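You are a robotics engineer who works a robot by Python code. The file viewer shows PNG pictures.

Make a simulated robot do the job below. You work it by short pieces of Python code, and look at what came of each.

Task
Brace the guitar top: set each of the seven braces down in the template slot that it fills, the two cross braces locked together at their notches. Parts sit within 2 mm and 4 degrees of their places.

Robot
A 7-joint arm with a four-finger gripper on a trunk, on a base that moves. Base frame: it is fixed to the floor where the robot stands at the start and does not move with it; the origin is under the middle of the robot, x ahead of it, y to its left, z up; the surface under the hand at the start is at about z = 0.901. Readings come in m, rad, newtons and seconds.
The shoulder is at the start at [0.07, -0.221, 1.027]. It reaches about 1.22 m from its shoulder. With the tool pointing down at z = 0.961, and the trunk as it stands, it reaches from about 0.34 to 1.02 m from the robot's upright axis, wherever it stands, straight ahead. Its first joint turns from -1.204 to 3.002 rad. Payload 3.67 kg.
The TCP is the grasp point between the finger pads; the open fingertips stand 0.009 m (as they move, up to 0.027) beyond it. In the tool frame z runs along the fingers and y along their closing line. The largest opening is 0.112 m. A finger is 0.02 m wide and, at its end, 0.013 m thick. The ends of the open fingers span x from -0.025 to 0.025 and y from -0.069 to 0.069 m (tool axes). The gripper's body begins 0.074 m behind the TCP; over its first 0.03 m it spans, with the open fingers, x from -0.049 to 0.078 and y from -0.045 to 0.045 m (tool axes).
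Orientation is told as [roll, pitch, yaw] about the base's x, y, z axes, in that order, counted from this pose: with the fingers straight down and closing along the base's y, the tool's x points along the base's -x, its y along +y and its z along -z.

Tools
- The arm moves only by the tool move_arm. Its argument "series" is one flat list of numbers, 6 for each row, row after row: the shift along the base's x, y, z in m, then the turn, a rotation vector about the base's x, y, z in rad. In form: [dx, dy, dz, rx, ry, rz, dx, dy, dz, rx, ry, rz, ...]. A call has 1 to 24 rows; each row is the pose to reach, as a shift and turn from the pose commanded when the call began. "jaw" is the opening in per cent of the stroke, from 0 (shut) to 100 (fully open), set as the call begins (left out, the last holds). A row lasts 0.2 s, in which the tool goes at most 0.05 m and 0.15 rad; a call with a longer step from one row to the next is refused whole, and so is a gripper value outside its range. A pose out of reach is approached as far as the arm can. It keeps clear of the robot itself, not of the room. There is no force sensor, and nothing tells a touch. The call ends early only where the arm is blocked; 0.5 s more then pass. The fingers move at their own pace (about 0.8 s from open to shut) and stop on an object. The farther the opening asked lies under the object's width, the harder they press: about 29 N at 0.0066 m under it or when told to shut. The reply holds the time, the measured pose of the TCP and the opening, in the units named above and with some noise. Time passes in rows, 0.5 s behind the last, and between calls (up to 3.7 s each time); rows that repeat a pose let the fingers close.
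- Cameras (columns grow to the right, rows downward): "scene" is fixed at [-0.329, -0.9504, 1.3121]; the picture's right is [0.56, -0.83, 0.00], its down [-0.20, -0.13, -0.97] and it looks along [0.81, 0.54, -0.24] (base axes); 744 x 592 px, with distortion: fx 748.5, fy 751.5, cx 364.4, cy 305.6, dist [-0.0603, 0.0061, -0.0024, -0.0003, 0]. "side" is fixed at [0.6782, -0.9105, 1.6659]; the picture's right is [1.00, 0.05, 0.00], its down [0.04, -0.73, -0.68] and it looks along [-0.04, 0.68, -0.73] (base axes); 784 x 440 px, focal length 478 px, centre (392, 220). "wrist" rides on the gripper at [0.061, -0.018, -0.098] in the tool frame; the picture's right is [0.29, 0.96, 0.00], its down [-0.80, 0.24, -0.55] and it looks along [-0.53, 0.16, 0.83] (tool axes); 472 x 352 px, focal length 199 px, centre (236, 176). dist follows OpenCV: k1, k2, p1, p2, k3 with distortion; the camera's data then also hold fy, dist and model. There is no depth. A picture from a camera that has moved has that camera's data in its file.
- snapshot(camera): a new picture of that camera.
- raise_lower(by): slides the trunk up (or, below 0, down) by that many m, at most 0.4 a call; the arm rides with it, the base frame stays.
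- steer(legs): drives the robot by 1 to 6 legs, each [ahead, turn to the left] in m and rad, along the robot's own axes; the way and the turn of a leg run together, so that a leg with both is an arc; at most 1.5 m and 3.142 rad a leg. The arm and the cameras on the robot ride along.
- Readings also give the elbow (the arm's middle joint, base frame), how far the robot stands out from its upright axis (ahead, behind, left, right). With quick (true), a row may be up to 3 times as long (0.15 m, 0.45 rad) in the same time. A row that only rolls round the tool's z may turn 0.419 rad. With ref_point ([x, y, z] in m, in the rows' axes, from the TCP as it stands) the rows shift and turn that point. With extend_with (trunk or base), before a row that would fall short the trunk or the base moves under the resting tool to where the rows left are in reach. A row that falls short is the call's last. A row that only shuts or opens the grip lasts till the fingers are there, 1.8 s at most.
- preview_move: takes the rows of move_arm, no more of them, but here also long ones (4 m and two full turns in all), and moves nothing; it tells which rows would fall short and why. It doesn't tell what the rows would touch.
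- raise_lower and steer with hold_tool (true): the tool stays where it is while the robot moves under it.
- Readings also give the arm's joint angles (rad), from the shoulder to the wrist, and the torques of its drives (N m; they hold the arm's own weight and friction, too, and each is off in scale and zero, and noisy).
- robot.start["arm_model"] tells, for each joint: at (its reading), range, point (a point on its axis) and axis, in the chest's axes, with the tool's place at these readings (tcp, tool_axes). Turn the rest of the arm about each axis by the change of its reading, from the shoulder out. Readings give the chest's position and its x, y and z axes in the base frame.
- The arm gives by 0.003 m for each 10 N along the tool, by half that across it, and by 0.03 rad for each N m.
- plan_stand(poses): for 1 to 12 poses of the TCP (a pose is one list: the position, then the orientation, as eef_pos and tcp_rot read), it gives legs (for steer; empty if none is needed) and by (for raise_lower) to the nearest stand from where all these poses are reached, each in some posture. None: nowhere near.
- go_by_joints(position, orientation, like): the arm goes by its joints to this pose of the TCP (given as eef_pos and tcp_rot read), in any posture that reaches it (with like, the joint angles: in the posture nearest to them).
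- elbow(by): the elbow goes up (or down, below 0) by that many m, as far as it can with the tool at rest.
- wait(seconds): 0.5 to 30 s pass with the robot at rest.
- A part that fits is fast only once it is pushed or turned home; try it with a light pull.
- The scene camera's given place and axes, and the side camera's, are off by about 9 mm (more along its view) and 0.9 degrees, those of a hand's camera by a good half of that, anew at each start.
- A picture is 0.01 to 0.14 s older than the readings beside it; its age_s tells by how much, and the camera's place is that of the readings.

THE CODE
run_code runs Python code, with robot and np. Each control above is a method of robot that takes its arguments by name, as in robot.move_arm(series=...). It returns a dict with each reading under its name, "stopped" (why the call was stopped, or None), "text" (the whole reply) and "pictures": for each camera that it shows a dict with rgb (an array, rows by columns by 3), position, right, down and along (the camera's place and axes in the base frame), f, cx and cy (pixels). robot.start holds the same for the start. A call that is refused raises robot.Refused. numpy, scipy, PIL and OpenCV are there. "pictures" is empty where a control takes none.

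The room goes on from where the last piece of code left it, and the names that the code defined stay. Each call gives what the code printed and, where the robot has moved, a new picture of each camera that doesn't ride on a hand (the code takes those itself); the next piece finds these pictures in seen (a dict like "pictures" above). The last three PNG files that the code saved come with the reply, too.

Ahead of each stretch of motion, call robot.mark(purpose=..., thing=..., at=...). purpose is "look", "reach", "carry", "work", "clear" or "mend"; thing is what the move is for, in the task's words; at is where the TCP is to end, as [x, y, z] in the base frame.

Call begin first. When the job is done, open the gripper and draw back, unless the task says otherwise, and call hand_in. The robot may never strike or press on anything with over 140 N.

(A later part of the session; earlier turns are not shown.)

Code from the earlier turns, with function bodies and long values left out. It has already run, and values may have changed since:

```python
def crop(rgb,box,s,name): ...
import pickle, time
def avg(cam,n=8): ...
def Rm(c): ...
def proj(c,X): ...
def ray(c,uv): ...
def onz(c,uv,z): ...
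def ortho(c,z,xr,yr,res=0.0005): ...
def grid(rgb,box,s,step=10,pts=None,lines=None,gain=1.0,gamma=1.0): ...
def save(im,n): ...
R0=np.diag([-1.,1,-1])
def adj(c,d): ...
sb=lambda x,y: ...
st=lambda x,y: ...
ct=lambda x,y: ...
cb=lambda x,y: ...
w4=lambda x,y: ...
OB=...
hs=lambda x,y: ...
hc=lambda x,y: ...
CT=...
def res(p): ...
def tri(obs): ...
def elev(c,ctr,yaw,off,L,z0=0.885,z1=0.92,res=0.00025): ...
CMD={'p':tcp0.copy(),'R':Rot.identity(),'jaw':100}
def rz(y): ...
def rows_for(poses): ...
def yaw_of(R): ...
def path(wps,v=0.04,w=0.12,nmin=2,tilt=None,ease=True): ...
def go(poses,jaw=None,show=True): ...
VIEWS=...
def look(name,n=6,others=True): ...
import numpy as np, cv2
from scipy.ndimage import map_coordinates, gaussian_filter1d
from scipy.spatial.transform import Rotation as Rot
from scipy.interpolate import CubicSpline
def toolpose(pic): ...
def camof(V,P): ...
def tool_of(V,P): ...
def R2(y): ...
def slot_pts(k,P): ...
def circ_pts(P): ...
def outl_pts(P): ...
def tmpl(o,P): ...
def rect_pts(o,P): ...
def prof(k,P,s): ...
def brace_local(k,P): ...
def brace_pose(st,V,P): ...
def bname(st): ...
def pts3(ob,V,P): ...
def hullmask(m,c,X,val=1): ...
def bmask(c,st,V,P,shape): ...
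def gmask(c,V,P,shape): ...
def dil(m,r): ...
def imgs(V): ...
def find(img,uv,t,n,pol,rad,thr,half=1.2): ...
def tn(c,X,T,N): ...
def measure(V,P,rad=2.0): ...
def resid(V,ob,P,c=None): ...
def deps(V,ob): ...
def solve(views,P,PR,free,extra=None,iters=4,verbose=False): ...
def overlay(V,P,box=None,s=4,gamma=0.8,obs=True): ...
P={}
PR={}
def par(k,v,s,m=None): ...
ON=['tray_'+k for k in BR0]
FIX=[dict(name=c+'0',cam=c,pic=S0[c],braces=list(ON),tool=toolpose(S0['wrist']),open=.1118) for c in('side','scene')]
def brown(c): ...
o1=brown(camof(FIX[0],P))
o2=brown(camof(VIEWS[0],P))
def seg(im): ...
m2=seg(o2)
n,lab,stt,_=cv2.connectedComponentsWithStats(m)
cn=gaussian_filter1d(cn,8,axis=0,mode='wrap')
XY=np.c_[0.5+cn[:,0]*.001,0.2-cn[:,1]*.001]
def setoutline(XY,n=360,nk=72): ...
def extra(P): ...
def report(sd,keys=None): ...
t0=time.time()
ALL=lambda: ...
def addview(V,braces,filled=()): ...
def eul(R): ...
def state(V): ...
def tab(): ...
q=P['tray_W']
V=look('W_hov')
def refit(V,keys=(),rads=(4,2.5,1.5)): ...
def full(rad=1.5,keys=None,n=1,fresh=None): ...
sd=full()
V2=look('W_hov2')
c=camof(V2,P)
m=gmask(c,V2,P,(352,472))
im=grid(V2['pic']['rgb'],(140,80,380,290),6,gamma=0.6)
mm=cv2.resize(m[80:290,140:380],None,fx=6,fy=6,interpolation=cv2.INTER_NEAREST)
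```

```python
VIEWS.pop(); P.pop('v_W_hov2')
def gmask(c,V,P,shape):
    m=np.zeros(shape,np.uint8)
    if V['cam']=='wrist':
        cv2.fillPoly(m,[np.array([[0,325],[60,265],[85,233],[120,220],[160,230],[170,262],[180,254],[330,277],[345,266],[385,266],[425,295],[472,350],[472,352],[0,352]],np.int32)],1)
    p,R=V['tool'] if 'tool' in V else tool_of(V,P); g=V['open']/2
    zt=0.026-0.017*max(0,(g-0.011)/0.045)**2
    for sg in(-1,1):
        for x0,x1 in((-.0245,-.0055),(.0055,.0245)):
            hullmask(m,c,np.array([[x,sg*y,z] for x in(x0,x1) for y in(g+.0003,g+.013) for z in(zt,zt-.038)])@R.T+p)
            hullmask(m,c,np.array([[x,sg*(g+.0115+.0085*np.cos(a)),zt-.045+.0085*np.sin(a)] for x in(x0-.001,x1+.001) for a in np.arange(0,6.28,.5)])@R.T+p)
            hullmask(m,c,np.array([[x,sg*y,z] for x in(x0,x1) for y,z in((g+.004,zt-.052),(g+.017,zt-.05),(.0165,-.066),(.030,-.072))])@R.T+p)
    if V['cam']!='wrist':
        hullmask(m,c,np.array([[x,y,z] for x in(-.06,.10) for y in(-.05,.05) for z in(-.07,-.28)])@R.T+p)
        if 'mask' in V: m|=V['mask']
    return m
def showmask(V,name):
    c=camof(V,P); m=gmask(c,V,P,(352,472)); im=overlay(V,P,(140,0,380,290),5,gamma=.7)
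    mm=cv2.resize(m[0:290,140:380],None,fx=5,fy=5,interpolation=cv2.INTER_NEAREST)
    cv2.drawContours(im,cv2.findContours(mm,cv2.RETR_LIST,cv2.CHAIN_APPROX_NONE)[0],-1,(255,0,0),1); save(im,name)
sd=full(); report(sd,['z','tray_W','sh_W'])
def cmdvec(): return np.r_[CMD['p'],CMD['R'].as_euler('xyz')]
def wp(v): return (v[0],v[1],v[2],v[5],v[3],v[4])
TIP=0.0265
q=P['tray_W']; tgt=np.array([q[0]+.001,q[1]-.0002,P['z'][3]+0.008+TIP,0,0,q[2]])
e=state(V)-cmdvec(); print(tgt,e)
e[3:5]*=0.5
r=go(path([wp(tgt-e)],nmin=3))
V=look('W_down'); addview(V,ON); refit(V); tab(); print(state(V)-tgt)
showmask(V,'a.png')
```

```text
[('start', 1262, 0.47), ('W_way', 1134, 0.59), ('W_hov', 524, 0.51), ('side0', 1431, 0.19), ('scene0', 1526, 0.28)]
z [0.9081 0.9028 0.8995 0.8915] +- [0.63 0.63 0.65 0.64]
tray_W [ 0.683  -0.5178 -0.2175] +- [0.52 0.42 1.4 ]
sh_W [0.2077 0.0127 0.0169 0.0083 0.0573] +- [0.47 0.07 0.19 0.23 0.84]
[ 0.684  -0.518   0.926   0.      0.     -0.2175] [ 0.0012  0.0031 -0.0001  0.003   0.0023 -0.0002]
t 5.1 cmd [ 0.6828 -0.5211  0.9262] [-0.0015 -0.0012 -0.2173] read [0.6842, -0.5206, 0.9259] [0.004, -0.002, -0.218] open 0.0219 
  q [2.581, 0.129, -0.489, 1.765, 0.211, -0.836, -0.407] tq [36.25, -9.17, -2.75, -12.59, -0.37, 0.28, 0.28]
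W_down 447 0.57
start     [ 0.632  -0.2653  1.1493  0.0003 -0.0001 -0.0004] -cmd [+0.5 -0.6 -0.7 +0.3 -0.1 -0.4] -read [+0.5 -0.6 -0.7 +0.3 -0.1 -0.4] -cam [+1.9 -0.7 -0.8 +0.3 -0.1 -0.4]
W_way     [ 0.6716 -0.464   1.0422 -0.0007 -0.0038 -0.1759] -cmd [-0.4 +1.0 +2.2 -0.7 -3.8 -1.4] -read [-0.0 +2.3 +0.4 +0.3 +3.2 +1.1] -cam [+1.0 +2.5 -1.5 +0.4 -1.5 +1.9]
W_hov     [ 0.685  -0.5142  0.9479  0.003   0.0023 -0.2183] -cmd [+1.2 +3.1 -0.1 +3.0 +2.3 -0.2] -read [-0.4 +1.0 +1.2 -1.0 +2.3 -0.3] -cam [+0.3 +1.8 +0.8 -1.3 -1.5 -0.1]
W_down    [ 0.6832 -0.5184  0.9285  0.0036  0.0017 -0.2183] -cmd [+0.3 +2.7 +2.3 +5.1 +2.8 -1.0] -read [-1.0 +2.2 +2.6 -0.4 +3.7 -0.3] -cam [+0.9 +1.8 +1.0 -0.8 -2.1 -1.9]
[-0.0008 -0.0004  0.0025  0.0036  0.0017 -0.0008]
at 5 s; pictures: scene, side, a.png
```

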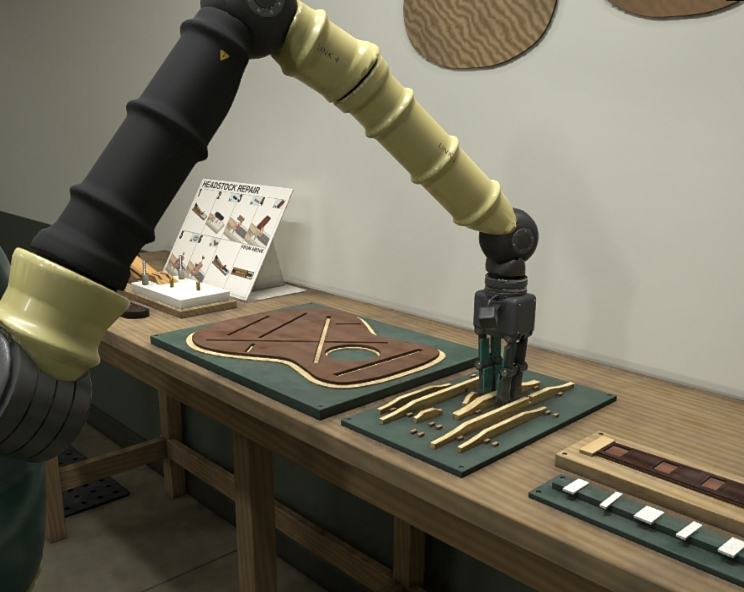

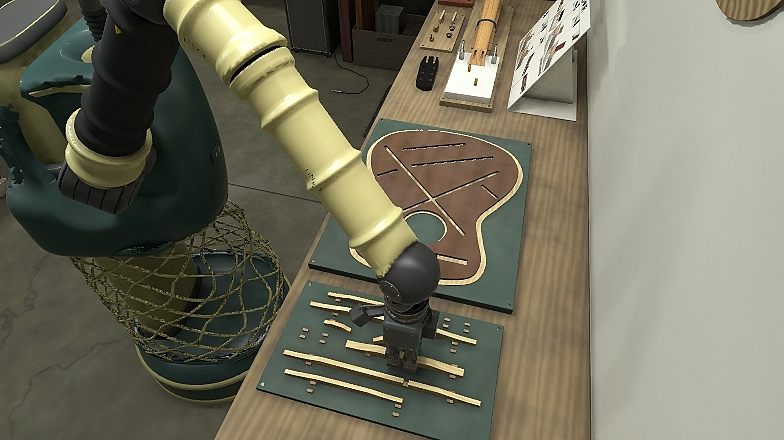

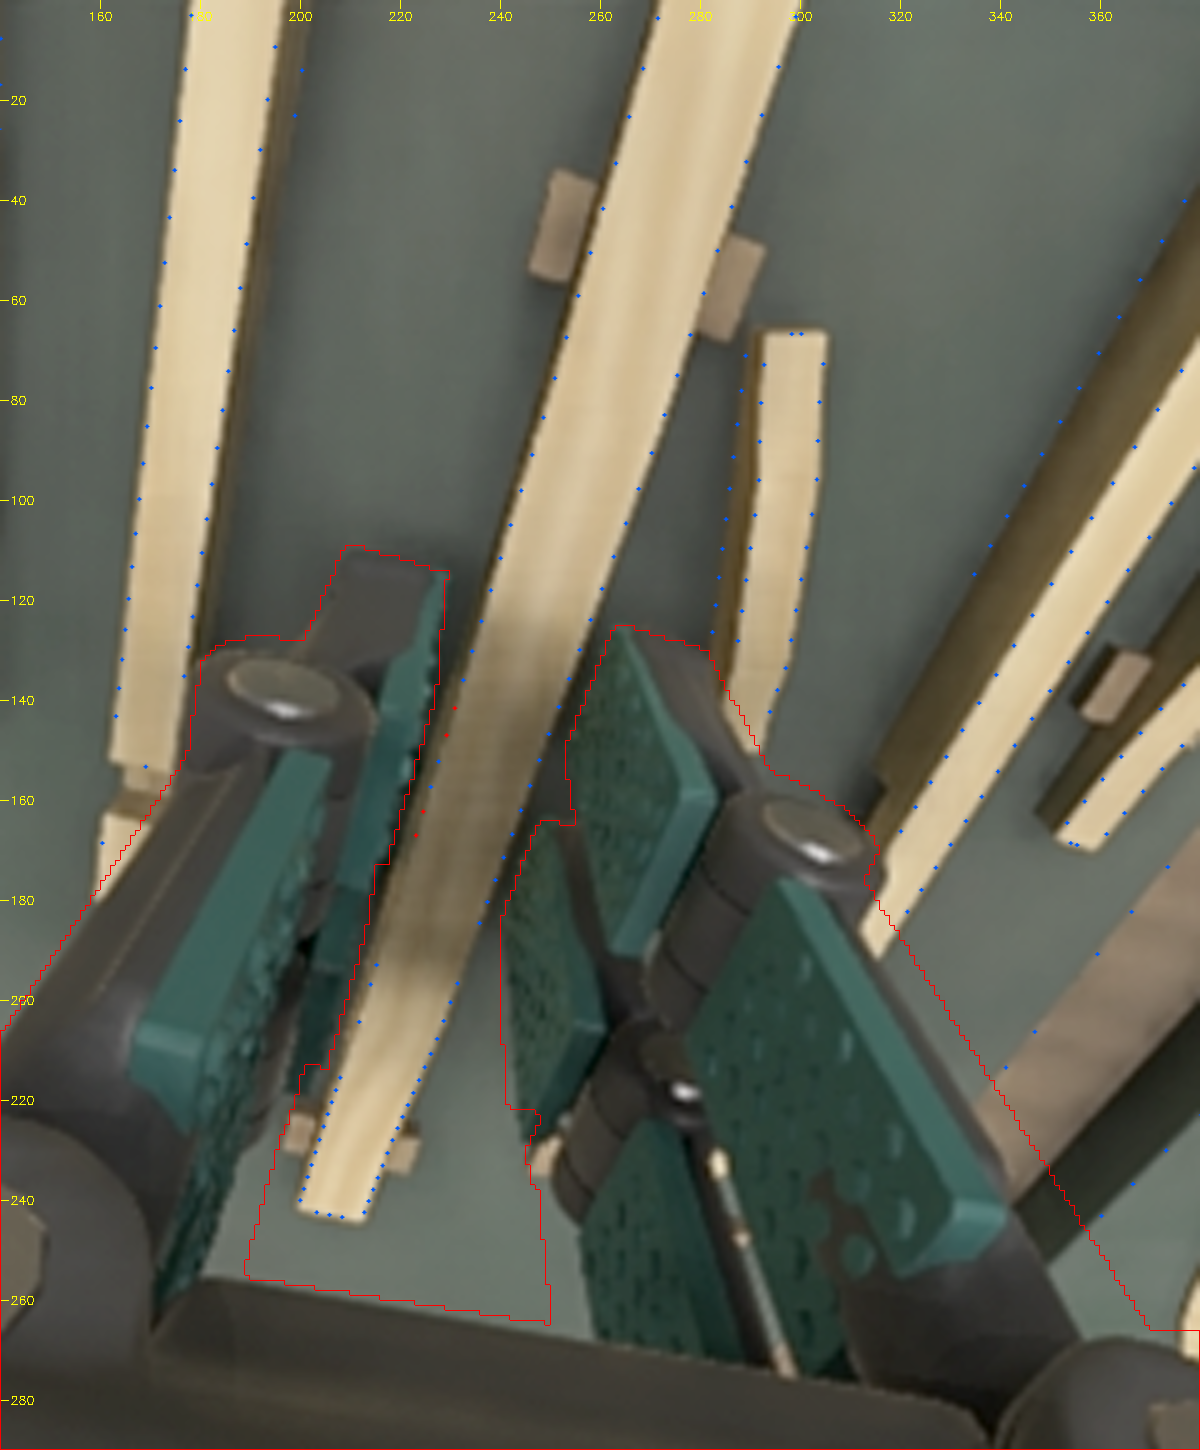

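```python
v=cmdvec(); v[2]-=0.002
r=go(path([wp(v)],nmin=2),jaw=6)
V=look('W_grip'); addview(V,[k for k in ON if k!='tray_W']); refit(V); tab()
def start_held(k,V,st=None):
    st=st or 'held_'+k; p,R=tool_of(V,P); q=P['tray_'+k]
    t=R.T@(np.r_[q[:2],P['z'][3]]-p); e=Rot.from_matrix(R0@R.T@R2(q[2])).as_euler('xyz')
    par(st,np.r_[t,e],[.002,.003,.0003,.01,.002,.02]); V['braces'].append(st); print('expected',P[st]); return st
st_=start_held('W',V); sd=refit(V,[st_]); report(sd,[st_])
showmask(V,'a.png')
```

```text
t 5.7 cmd [ 0.6828 -0.5211  0.9242] [-0.0015 -0.0012 -0.2173] read [0.6818, -0.5202, 0.9247] [0.001, -0.003, -0.218] open 0.0129 
  q [2.583, 0.127, -0.489, 1.772, 0.211, -0.826, -0.407] tq [34.34, -8.67, -2.32, -12.5, -0.34, 0.43, 0.25]
W_grip 154 0.57
start     [ 0.632  -0.2653  1.1493  0.0003 -0.0001 -0.0004] -cmd [+0.5 -0.6 -0.7 +0.3 -0.1 -0.4] -read [+0.5 -0.6 -0.7 +0.3 -0.1 -0.4] -cam [+1.9 -0.7 -0.8 +0.3 -0.1 -0.4]
W_way     [ 0.6716 -0.464   1.0422 -0.0007 -0.0038 -0.1759] -cmd [-0.4 +1.0 +2.2 -0.7 -3.8 -1.4] -read [-0.0 +2.3 +0.4 +0.3 +3.2 +1.1] -cam [+1.0 +2.5 -1.5 +0.4 -1.5 +1.9]
W_hov     [ 0.685  -0.5142  0.9479  0.003   0.0023 -0.2183] -cmd [+1.2 +3.1 -0.1 +3.0 +2.3 -0.2] -read [-0.4 +1.0 +1.2 -1.0 +2.3 -0.3] -cam [+0.3 +1.8 +0.8 -1.3 -1.5 -0.1]
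W_down    [ 0.6832 -0.5184  0.9285  0.0036  0.0017 -0.2183] -cmd [+0.3 +2.7 +2.3 +5.1 +2.8 -1.0] -read [-1.0 +2.2 +2.6 -0.4 +3.7 -0.3] -cam [+0.9 +1.8 +1.0 -0.8 -2.1 -1.9]
W_grip    [ 0.6819 -0.5176  0.9272 -0.0012 -0.0025 -0.2185] -cmd [-1.0 +3.6 +3.1 +0.3 -1.3 -1.2] -read [+0.1 +2.6 +2.5 -2.2 +0.5 -0.5] -cam [+0.6 +3.1 +1.5 -2.2 -1.3 -1.9]
expected [-0.0011  0.0001  0.0357  0.0012  0.0025  0.001 ]
W_grip 417 0.56
held_W [-0.0006  0.0001  0.0357  0.0099  0.0024 -0.0023] +- [0.52 0.12 0.26 7.03 1.95 0.64]
at 6 s; pictures: scene, side, a.png
```

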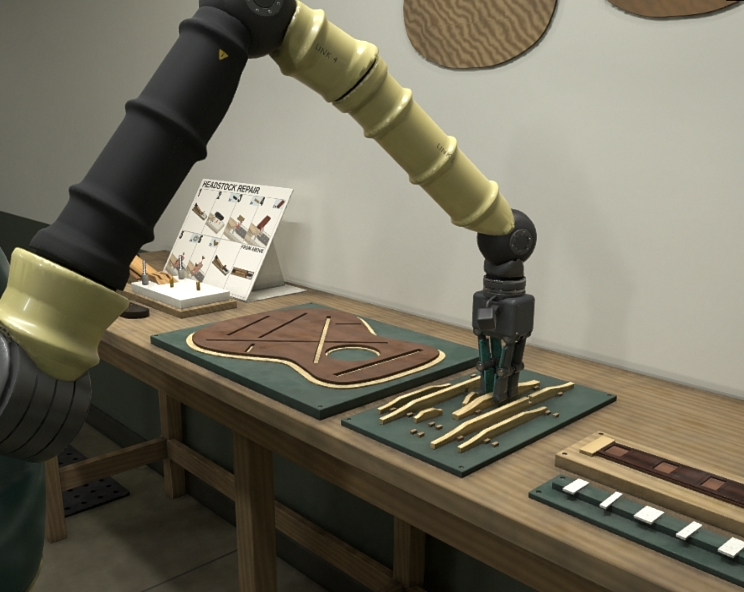

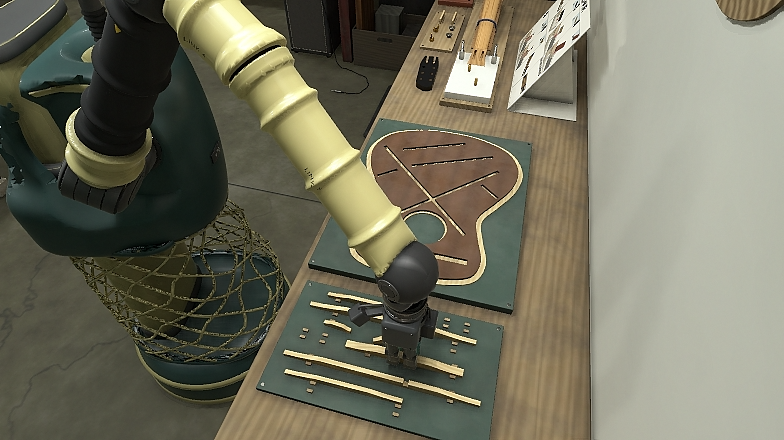

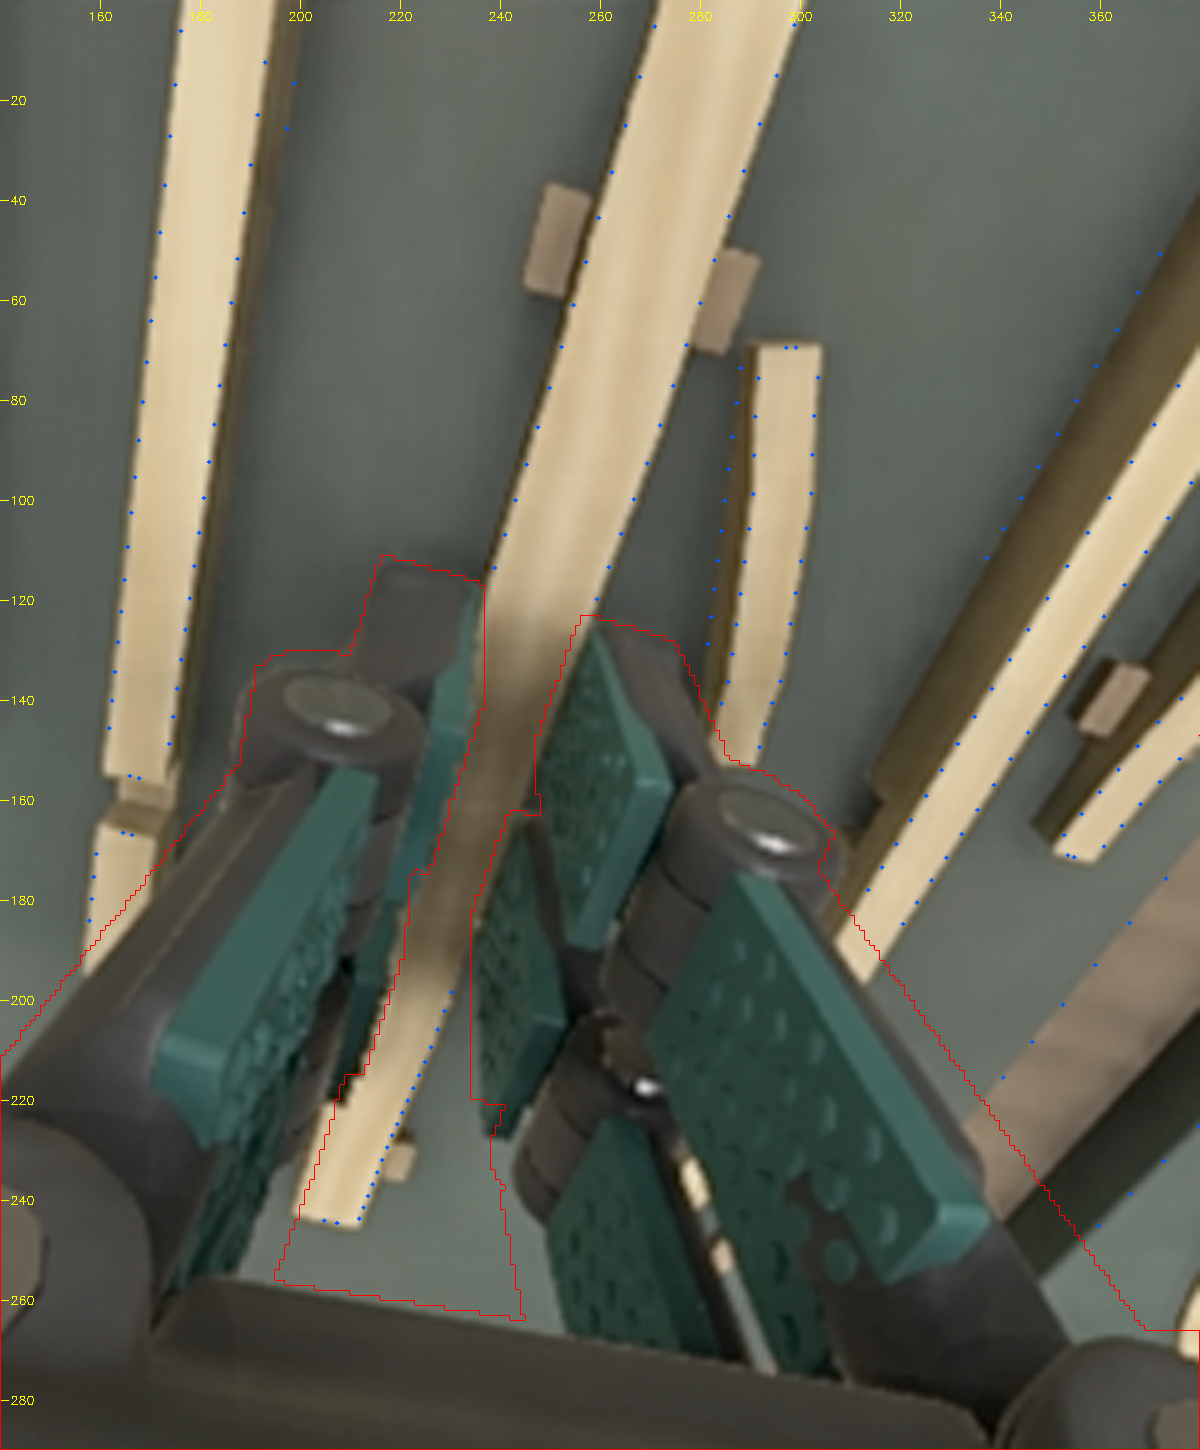

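```python
ON.remove('tray_W')
def seat(st,slot,dz=0,flip=False):
    """tool pose vector that puts the held brace in the slot, dz above the floor"""
    s=P['slot_'+slot]; q=P[st]; Rb=R2(s[2]-(np.pi if flip else 0))
    e=q[3:].copy(); e[0]=0
    R=Rb@(R0@Rot.from_euler('xyz',e).as_matrix()).T
    # keep the brace's true bottom line on the slot's middle
    return np.r_[np.r_[s[:2],P['z'][1]+dz]-R@q[:3],eul(R)]
def err(V,st,slot,flip=False):
    p,R=brace_pose(st,V,P); s=P['slot_'+slot]; L=P['sh_'+bname(st)][0]; Rs=R2(s[2]-(np.pi if flip else 0))
    o=np.array([(Rs.T@(p+R@[a*L/2,0,0]-np.r_[s[:2],P['z'][1]])) for a in(-1,0,1)]); o[:,0]-=np.array([-1,0,1])*L/2
    print(' along %.2f | across near %.2f mid %.2f far %.2f | above floor near %.2f mid %.2f far %.2f'%(o[1,0]*1e3,*(o[:,1]*1e3),*(o[:,2]*1e3))); return o
T=seat('held_W','W',0.015); print(T)
robot.mark(purpose='carry',thing='wide transverse brace',at=[float(x) for x in seat('held_W','W')[:3]])
c0=cmdvec(); T=T-np.array([0,.001,.002,0,0,0])
a=c0.copy(); a[2]+=0.03; b=(c0+T)/2; b[2]=0.985; c_=T.copy(); c_[2]+=0.014
r=go(path([wp(a),wp(b),wp(c_),wp(T)],v=0.035))
V=look('W_over'); addview(V,ON+['held_W']); refit(V); err(V,'held_W','W'); tab()
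save(overlay(V,P),'a.png')
```

```text
[ 0.7005 -0.2887  0.9535 -0.     -0.0024 -0.2179]
t 8.3 cmd [ 0.7005 -0.2897  0.9515] [-0.     -0.0024 -0.2179] read [0.7013, -0.2898, 0.9516] [0.001, -0.001, -0.218] open 0.0129 
  q [2.651, -0.164, -0.274, 1.878, 0.363, -0.85, -0.199] tq [36.31, 3.71, -5.34, -12.49, -0.36, 0.33, 0.17]
W_over 604 0.85
 along 0.80 | across near -1.70 mid -1.74 far -1.79 | above floor near 15.10 mid 14.98 far 14.86
start     [ 0.632  -0.2653  1.1493  0.0003 -0.0001 -0.0004] -cmd [+0.5 -0.6 -0.7 +0.3 -0.1 -0.4] -read [+0.5 -0.6 -0.7 +0.3 -0.1 -0.4] -cam [+1.9 -0.7 -0.8 +0.3 -0.1 -0.4]
W_way     [ 0.6716 -0.464   1.0422 -0.0007 -0.0038 -0.1759] -cmd [-0.4 +1.0 +2.2 -0.7 -3.8 -1.4] -read [-0.0 +2.3 +0.4 +0.3 +3.2 +1.1] -cam [+1.0 +2.5 -1.5 +0.4 -1.5 +1.9]
W_hov     [ 0.685  -0.5142  0.9479  0.003   0.0023 -0.2183] -cmd [+1.2 +3.1 -0.1 +3.0 +2.3 -0.2] -read [-0.4 +1.0 +1.2 -1.0 +2.3 -0.3] -cam [+0.3 +1.8 +0.8 -1.3 -1.5 -0.1]
W_down    [ 0.6832 -0.5184  0.9285  0.0036  0.0017 -0.2183] -cmd [+0.3 +2.7 +2.3 +5.1 +2.8 -1.0] -read [-1.0 +2.2 +2.6 -0.4 +3.7 -0.3] -cam [+0.9 +1.8 +1.0 -0.8 -2.1 -1.9]
W_grip    [ 0.6818 -0.5176  0.9274 -0.0001 -0.0029 -0.2183] -cmd [-1.0 +3.6 +3.2 +1.4 -1.7 -1.0] -read [+0.0 +2.6 +2.7 -1.1 +0.1 -0.3] -cam [+0.5 +3.1 +1.7 -1.1 -1.6 -1.7]
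W_over    [ 0.7009 -0.2906  0.9534  0.0001 -0.0013 -0.2183] -cmd [+0.4 -0.9 +2.0 +0.1 +1.2 -0.4] -read [-0.4 -0.8 +1.8 -0.9 -0.3 -0.3] -cam [+0.3 -0.1 -0.0 +0.1 -0.1 +0.2]
at 8 s; pictures: scene, side, a.png
```

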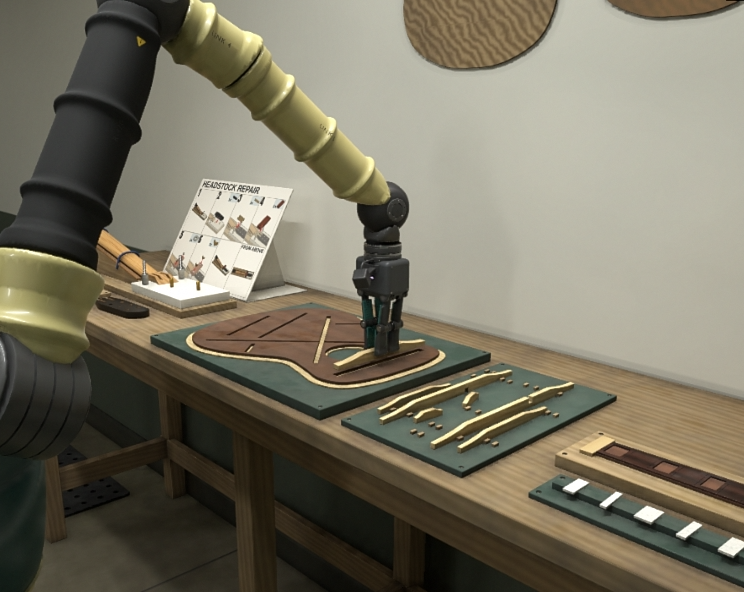

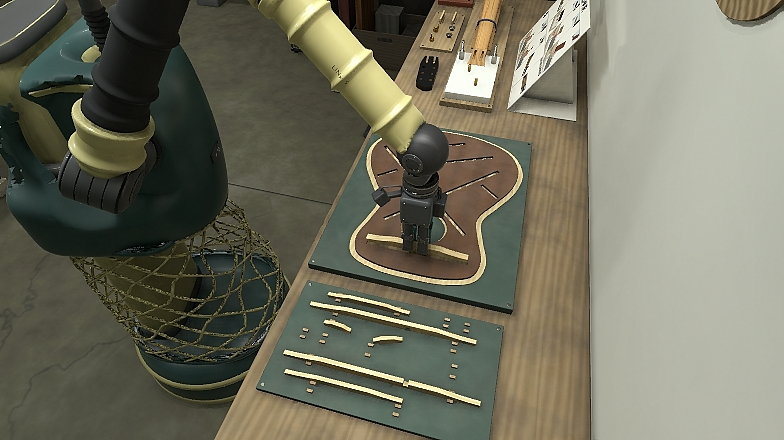

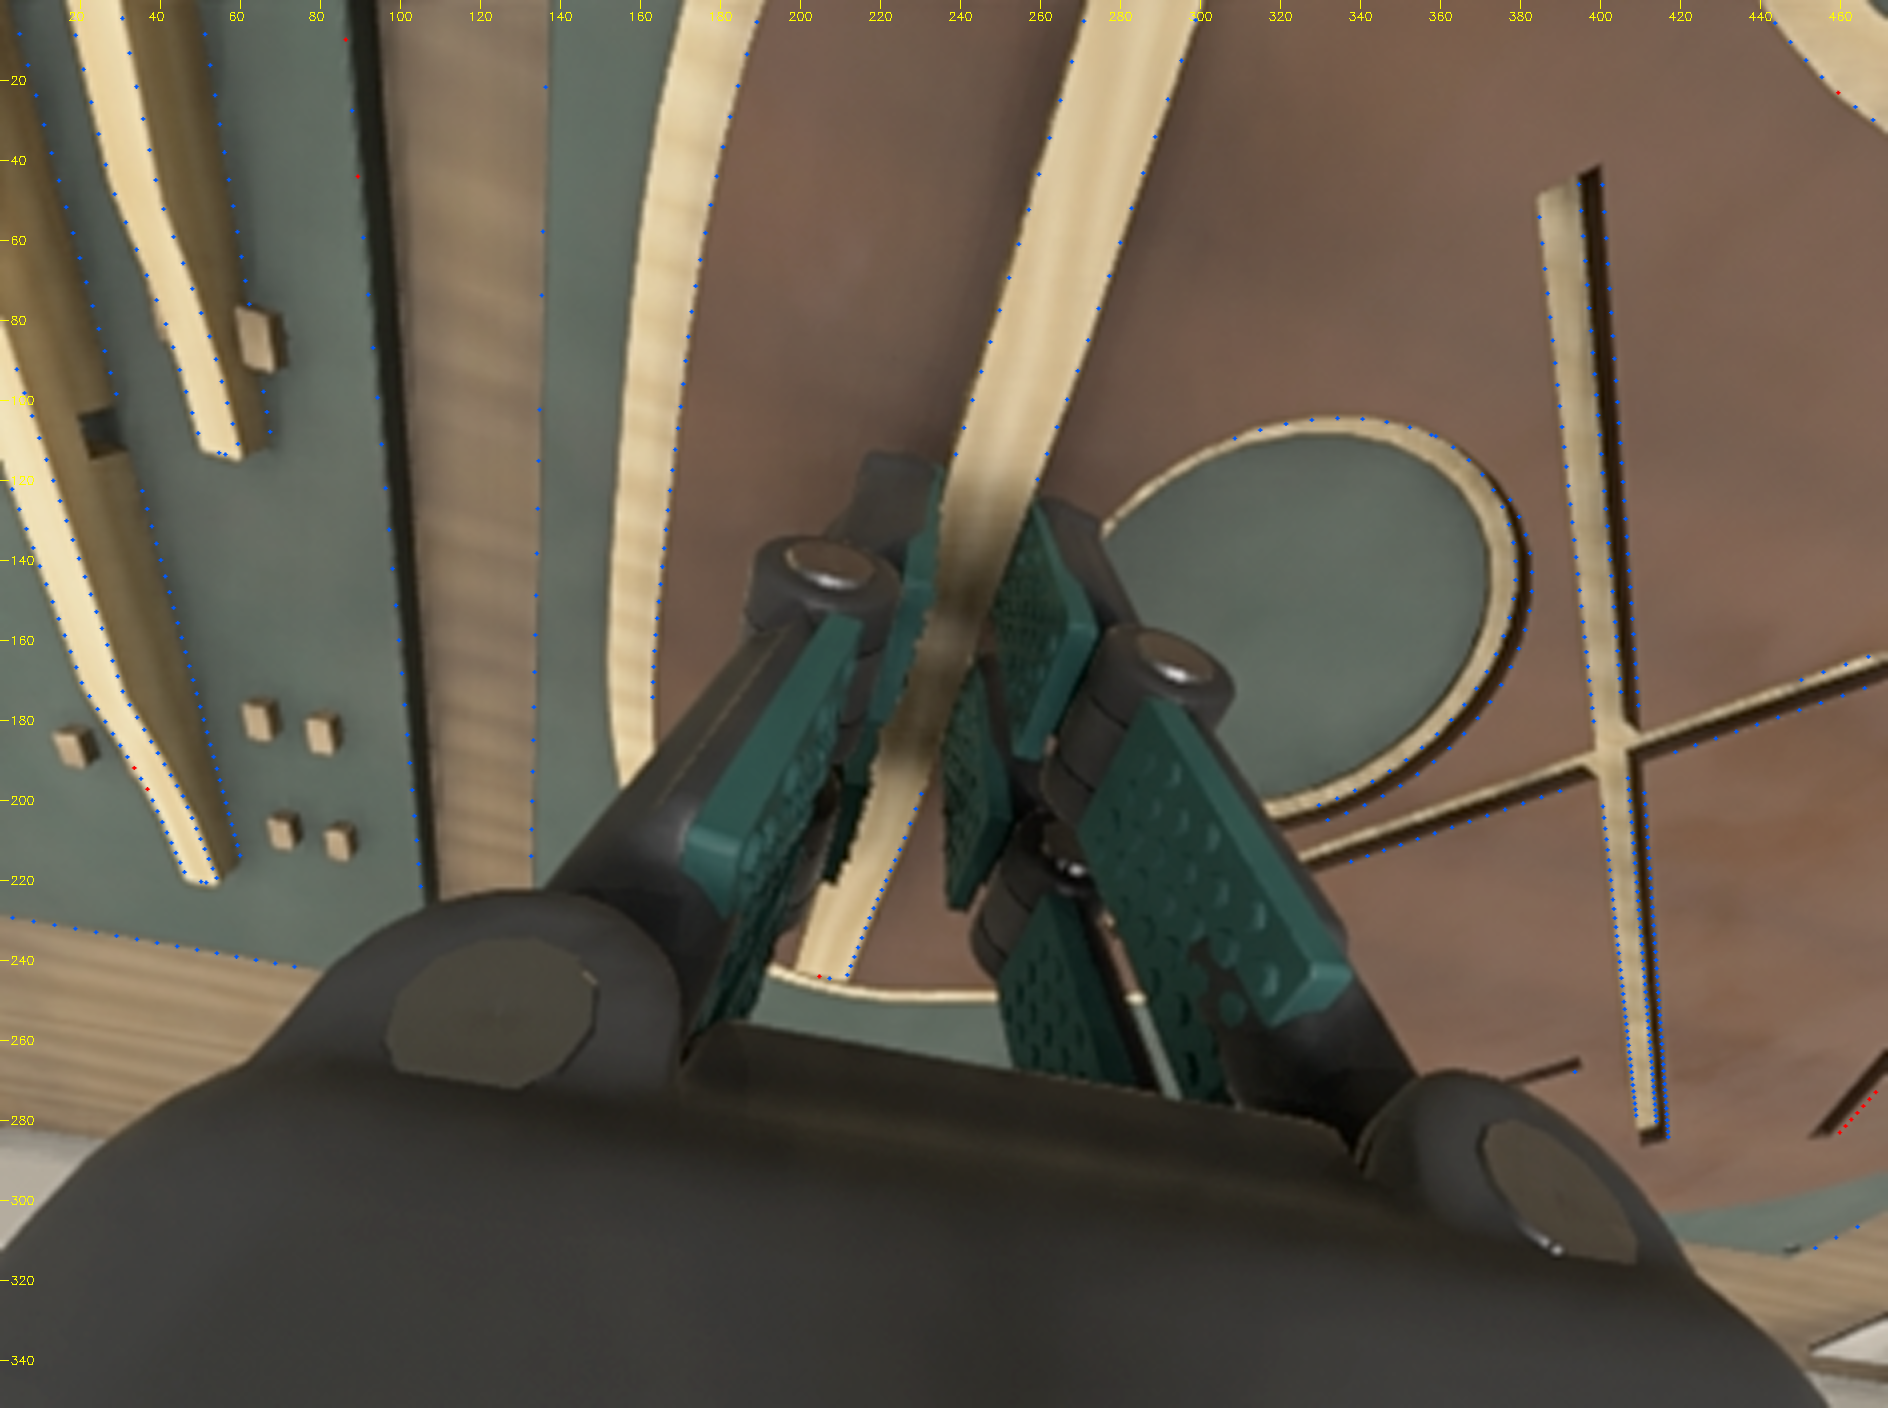

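```python
t0=time.time()
sd=full(n=2); report(sd,['z','he','slot_W','sh_W','tray_W','held_W','bias_wrist','slot_XB','sh_B','slot_XA','sh_A']); tab(); err(V,'held_W','W'); print(time.time()-t0)
def resby(V,st):
    for ob in V['obs']:
        if ob['o']==st:
            X=brace_local(bname(st),P)[0][ob['i']]; r=resid(V,ob,P)*.15
            print(V['name'],' '.join('%.0f/%.0f:%.2f'%(x[0]*1e3,x[1]*1e3,e) for x,e in zip(X,r)))
for W_ in VIEWS[-2:]: resby(W_,'held_W')
def wire(c,st,V,col=(255,0,255)):
    k=bname(st); L,w,H,he,rp=P['sh_'+k][:5]; p,R=brace_pose(st,V,P); ss=np.array([-L/2,-L/2+rp/2,-L/2+rp,L/2-rp,L/2-rp/2,L/2]); hh=prof(k,P,ss); ls=[]
    pr=lambda x:proj(c,R@np.array(x)+p)
    for t in(-w/2,w/2):
        for i in range(5): ls.append((pr([ss[i],t,hh[i]]),pr([ss[i+1],t,hh[i+1]]),col))
    for s_ in(-L/2,L/2): ls.append((pr([s_,-w/2,he]),pr([s_,w/2,he]),col))
    return ls
def slotwire(c,k,col=(0,255,255)):
    x,y,yaw,L,w=P['slot_'+k]; X=np.array([[-L/2,-w/2,0],[L/2,-w/2,0],[L/2,w/2,0],[-L/2,w/2,0]])@R2(yaw).T+[x,y,P['z'][0]]
    uv=proj(c,X); return [(uv[i],uv[(i+1)%4],col) for i in range(4)]
def zoomfix(V,cam,slot,st=None,s=8,pad=12,lines=True):
    c=adj(V[cam],P['cam_'+cam]); ls=slotwire(c,slot)+(wire(c,st,V) if st else [])
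    pts=np.array([l[0] for l in ls]+[l[1] for l in ls]); lo=(pts.min(0)-pad).astype(int); hi=(pts.max(0)+pad).astype(int)
    return grid(V[cam]['rgb'],(*lo,*hi),s,step=0,lines=ls if lines else None,gamma=.8)
def stack(ims):
    w=max(i.shape[1] for i in ims); return np.vstack([np.pad(i,((0,4),(0,w-i.shape[1]),(0,0))) for i in ims])
save(stack([zoomfix(V,'side','W','held_W',12),zoomfix(V,'scene','W','held_W',12)]),'a.png')
```

```text
[('start', 1256, 0.49), ('W_way', 1134, 0.62), ('W_hov', 524, 0.49), ('W_down', 444, 0.47), ('W_grip', 419, 0.48), ('W_over', 603, 0.68), ('side0', 1425, 0.19), ('scene0', 1498, 0.3)]
z [0.9072 0.9017 0.8984 0.8904] +- [0.46 0.46 0.47 0.46]
he [-0.0001  0.0006 -0.0007  0.0025  0.0054  0.0027] +- [0.27 0.26 0.32 1.07 1.09 1.41]
slot_W [ 0.7012 -0.2889 -0.2203  0.2084  0.0142] +- [0.34 0.31 1.34 0.49 0.12]
sh_W [0.2083 0.0127 0.017  0.0083 0.0577] +- [0.41 0.05 0.13 0.18 0.7 ]
tray_W [ 0.6831 -0.5186 -0.2171] +- [0.43 0.35 1.21]
held_W [-0.0001  0.0003  0.0357  0.0136  0.0024 -0.002 ] +- [0.57 0.22 0.27 6.08 1.93 1.49]
bias_wrist [-0.0188 -0.1548  0.3125  0.217   0.2746 -0.0828 -0.4758] +- [32.65 55.73 55.9  32.35 34.24 95.84 79.4 ]
slot_XB [ 0.763  -0.1172  0.5651  0.312   0.0089] +- [0.46 0.46 1.22 0.88 0.08]
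sh_B [0.3121 0.0077 0.017  0.0083 0.0697] +- [0.83 0.05 0.1  0.17 0.69]
slot_XA [ 0.7106 -0.0947 -1.0052  0.3421  0.0089] +- [0.56 0.84 1.41 1.53 0.18]
sh_A [0.3412 0.0077 0.0169 0.0083 0.0692] +- [0.85 0.04 0.13 0.2  1.19]
start     [ 0.6319 -0.2655  1.1488  0.0004 -0.0002 -0.0002] -cmd [+0.4 -0.8 -1.2 +0.4 -0.2 -0.2] -read [+0.4 -0.8 -1.2 +0.4 -0.2 -0.2] -cam [+1.8 -0.9 -1.3 +0.4 -0.2 -0.2]
W_way     [ 0.6716 -0.4647  1.0416 -0.0004 -0.0036 -0.1755] -cmd [-0.4 +0.3 +1.6 -0.4 -3.6 -1.0] -read [-0.0 +1.6 -0.2 +0.6 +3.4 +1.5] -cam [+1.0 +1.8 -2.1 +0.8 -1.3 +2.3]
W_hov     [ 0.685  -0.515   0.947   0.0036  0.0024 -0.2178] -cmd [+1.2 +2.3 -1.0 +3.6 +2.4 +0.3] -read [-0.4 +0.2 +0.3 -0.4 +2.4 +0.2] -cam [+0.3 +0.9 -0.0 -0.6 -1.4 +0.4]
W_down    [ 0.6832 -0.5193  0.9276  0.0043  0.0016 -0.2177] -cmd [+0.4 +1.9 +1.4 +5.8 +2.8 -0.4] -read [-1.0 +1.3 +1.7 +0.3 +3.6 +0.3] -cam [+0.9 +0.9 +0.1 -0.1 -2.1 -1.4]
W_grip    [ 0.6818 -0.5184  0.9264  0.0006 -0.0029 -0.2178] -cmd [-1.0 +2.7 +2.3 +2.1 -1.7 -0.5] -read [-0.0 +1.8 +1.7 -0.4 +0.1 +0.2] -cam [+0.5 +2.2 +0.7 -0.3 -1.7 -1.3]
W_over    [ 0.7008 -0.2909  0.9526  0.0006 -0.0014 -0.2183] -cmd [+0.4 -1.2 +1.1 +0.6 +1.0 -0.4] -read [-0.5 -1.1 +1.0 -0.4 -0.4 -0.3] -cam [+0.2 -0.4 -0.9 +0.6 -0.2 +0.2]
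 along 0.19 | across near -1.67 mid -1.67 far -1.67 | above floor near 15.22 mid 15.12 far 15.02
13.673458099365234
W_grip -85/6:-0.03 -81/6:-0.05 -77/6:-0.11 -73/6:-0.12 -69/6:-0.08 -65/6:0.30 -61/6:0.29 -58/6:0.14 -54/6:-0.05 -50/6:-0.10 -46/6:-0.02 -42/6:-0.09 -38/6:0.05 -34/6:0.03 -30/6:0.04 34/6:0.09 38/6:-0.09 42/6:0.08 46/6:0.01 50/6:0.20 54/6:0.10 58/6:0.02 61/6:0.11 65/6:0.09 69/6:-0.12 73/6:-0.09 77/6:0.08 81/6:0.32 85/6:0.22 89/6:0.03 93/6:-0.07 97/6:-0.07 101/6:-0.10 -81/-6:0.02 -77/-6:-0.01 -73/-6:0.18 -69/-6:0.11 -65/-6:-0.03 -61/-6:-0.01 -58/-6:-0.06 -54/-6:0.02 -50/-6:0.02 -46/-6:-0.17 -42/-6:-0.04 -38/-6:-0.07 -34/-6:-0.06 -30/-6:-0.05 104/-3:-0.24 104/0:-0.06 104/3:-0.31
W_over -85/6:0.03 -81/6:0.04 -77/6:-0.09 -73/6:-0.06 -69/6:-0.04 -65/6:0.07 -61/6:0.12 -58/6:0.06 -54/6:0.06 -50/6:-0.04 -46/6:0.06 -42/6:-0.02 -38/6:0.04 -34/6:0.00 -30/6:0.03 34/6:0.05 38/6:-0.09 42/6:0.05 46/6:0.01 50/6:-0.01 54/6:-0.07 58/6:0.02 61/6:-0.01 65/6:-0.06 69/6:-0.04 73/6:-0.07 77/6:-0.16 81/6:-0.01 85/6:-0.03 89/6:-0.03 93/6:-0.08 97/6:-0.17 101/6:-0.23 -81/-6:0.01 -77/-6:-0.00 -73/-6:0.15 -69/-6:0.15 -65/-6:0.01 -61/-6:0.03 -58/-6:0.14 -54/-6:0.07 -50/-6:0.01 -46/-6:-0.10 -42/-6:-0.02 -38/-6:-0.10 -34/-6:-0.07 -30/-6:-0.06 104/-3:0.42 104/0:0.31 104/3:0.16
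at 8 s; pictures: a.png
```

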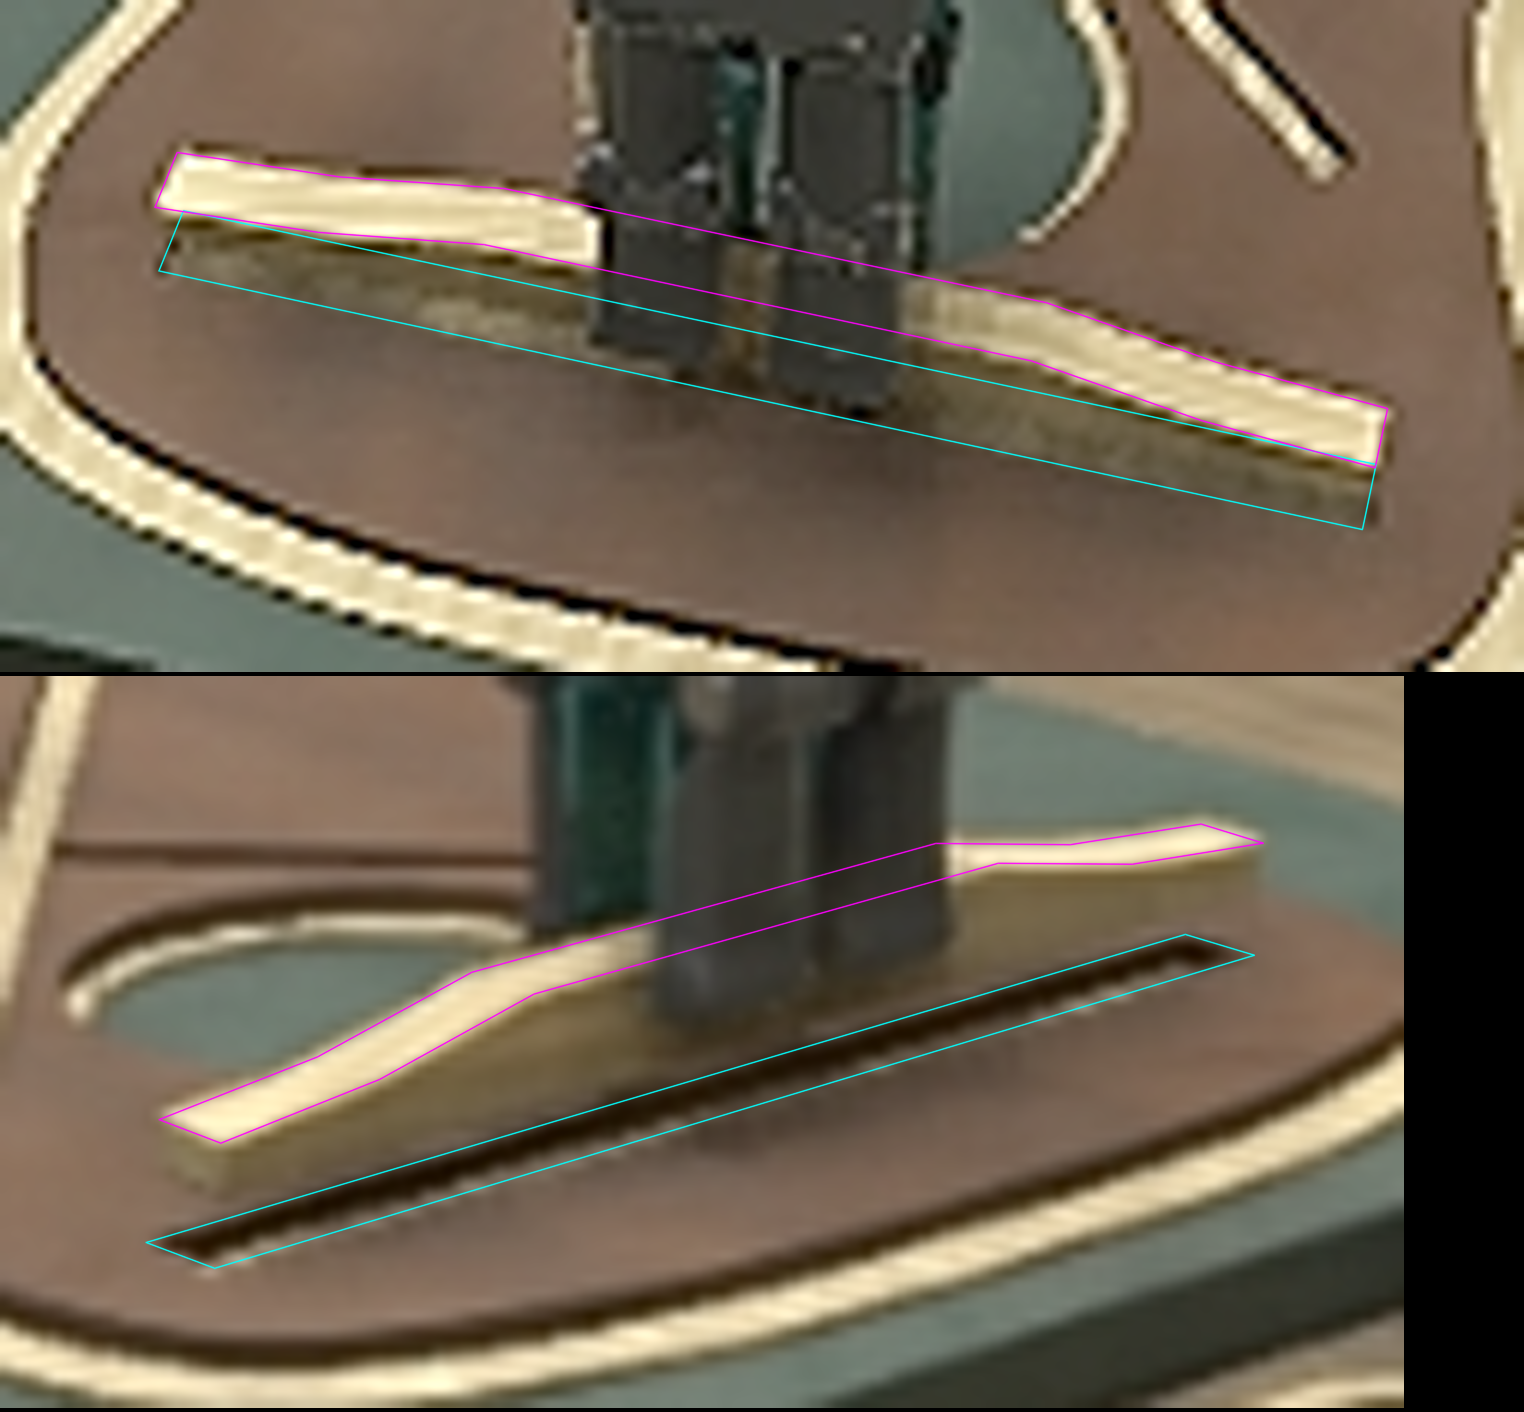

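```python
def step(V,st,slot,dz,flip=False,gain=(1,1,1,0,1,1),nmin=3,off=(0,0,0)):
    T=seat(st,slot,dz,flip); T[:3]+=off; e=T-state(V); e[5]=(e[5]+np.pi)%(2*np.pi)-np.pi
    # tilt about the brace's length is left as it is
    y=T[5]; Rz=R2(y)
    # euler x,y are body-side here (xyz extrinsic: roll about the tool's long axis)
    e=e*np.array(gain); print('step mm/mrad',np.round(e*1000,2))
    return go(path([wp(cmdvec()+e)],nmin=nmin))
r=step(V,'held_W','W',0.0072)
V=look('W_low'); addview(V,ON+['held_W']); refit(V); err(V,'held_W','W'); tab()
```

```text
step mm/mrad [ 0.16  1.7  -7.92 -0.   -0.96 -0.02]
t 9.5 cmd [ 0.7006 -0.288   0.9435] [-0.     -0.0034 -0.2179] read [0.7024, -0.2873, 0.9442] [0.001, -0.003, -0.218] open 0.0129 
  q [2.641, -0.164, -0.269, 1.881, 0.367, -0.836, -0.197] tq [36.29, 3.84, -5.6, -12.35, -0.38, 0.31, 0.19]
W_low 555 0.79
 along 0.29 | across near 0.99 mid 1.05 far 1.11 | above floor near 7.42 mid 7.36 far 7.30
start     [ 0.6319 -0.2655  1.1488  0.0004 -0.0002 -0.0002] -cmd [+0.4 -0.8 -1.2 +0.4 -0.2 -0.2] -read [+0.4 -0.8 -1.2 +0.4 -0.2 -0.2] -cam [+1.8 -0.9 -1.3 +0.4 -0.2 -0.2]
W_way     [ 0.6716 -0.4647  1.0416 -0.0004 -0.0036 -0.1755] -cmd [-0.4 +0.3 +1.6 -0.4 -3.6 -1.0] -read [-0.0 +1.6 -0.2 +0.6 +3.4 +1.5] -cam [+1.0 +1.8 -2.1 +0.8 -1.3 +2.3]
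W_hov     [ 0.685  -0.515   0.947   0.0036  0.0024 -0.2178] -cmd [+1.2 +2.3 -1.0 +3.6 +2.4 +0.3] -read [-0.4 +0.2 +0.3 -0.4 +2.4 +0.2] -cam [+0.3 +0.9 -0.0 -0.6 -1.4 +0.4]
W_down    [ 0.6832 -0.5193  0.9276  0.0043  0.0016 -0.2177] -cmd [+0.4 +1.9 +1.4 +5.8 +2.8 -0.4] -read [-1.0 +1.3 +1.7 +0.3 +3.6 +0.3] -cam [+0.9 +0.9 +0.1 -0.1 -2.1 -1.4]
W_grip    [ 0.6818 -0.5184  0.9264  0.0006 -0.0029 -0.2178] -cmd [-1.0 +2.7 +2.3 +2.1 -1.7 -0.5] -read [-0.0 +1.8 +1.7 -0.4 +0.1 +0.2] -cam [+0.5 +2.2 +0.7 -0.3 -1.7 -1.3]
W_over    [ 0.7008 -0.2909  0.9526  0.0006 -0.0014 -0.2183] -cmd [+0.4 -1.2 +1.1 +0.6 +1.0 -0.4] -read [-0.5 -1.1 +1.0 -0.4 -0.4 -0.3] -cam [+0.2 -0.4 -0.9 +0.6 -0.2 +0.2]
W_low     [ 0.7015 -0.2882  0.9448  0.0002 -0.0018 -0.2177] -cmd [+0.9 -0.2 +1.3 +0.2 +1.6 +0.2] -read [-0.9 -0.9 +0.6 -0.8 +1.2 +0.3] -cam [+1.5 -0.4 -0.6 -1.0 -1.7 +1.6]
at 10 s; pictures: scene, side
```

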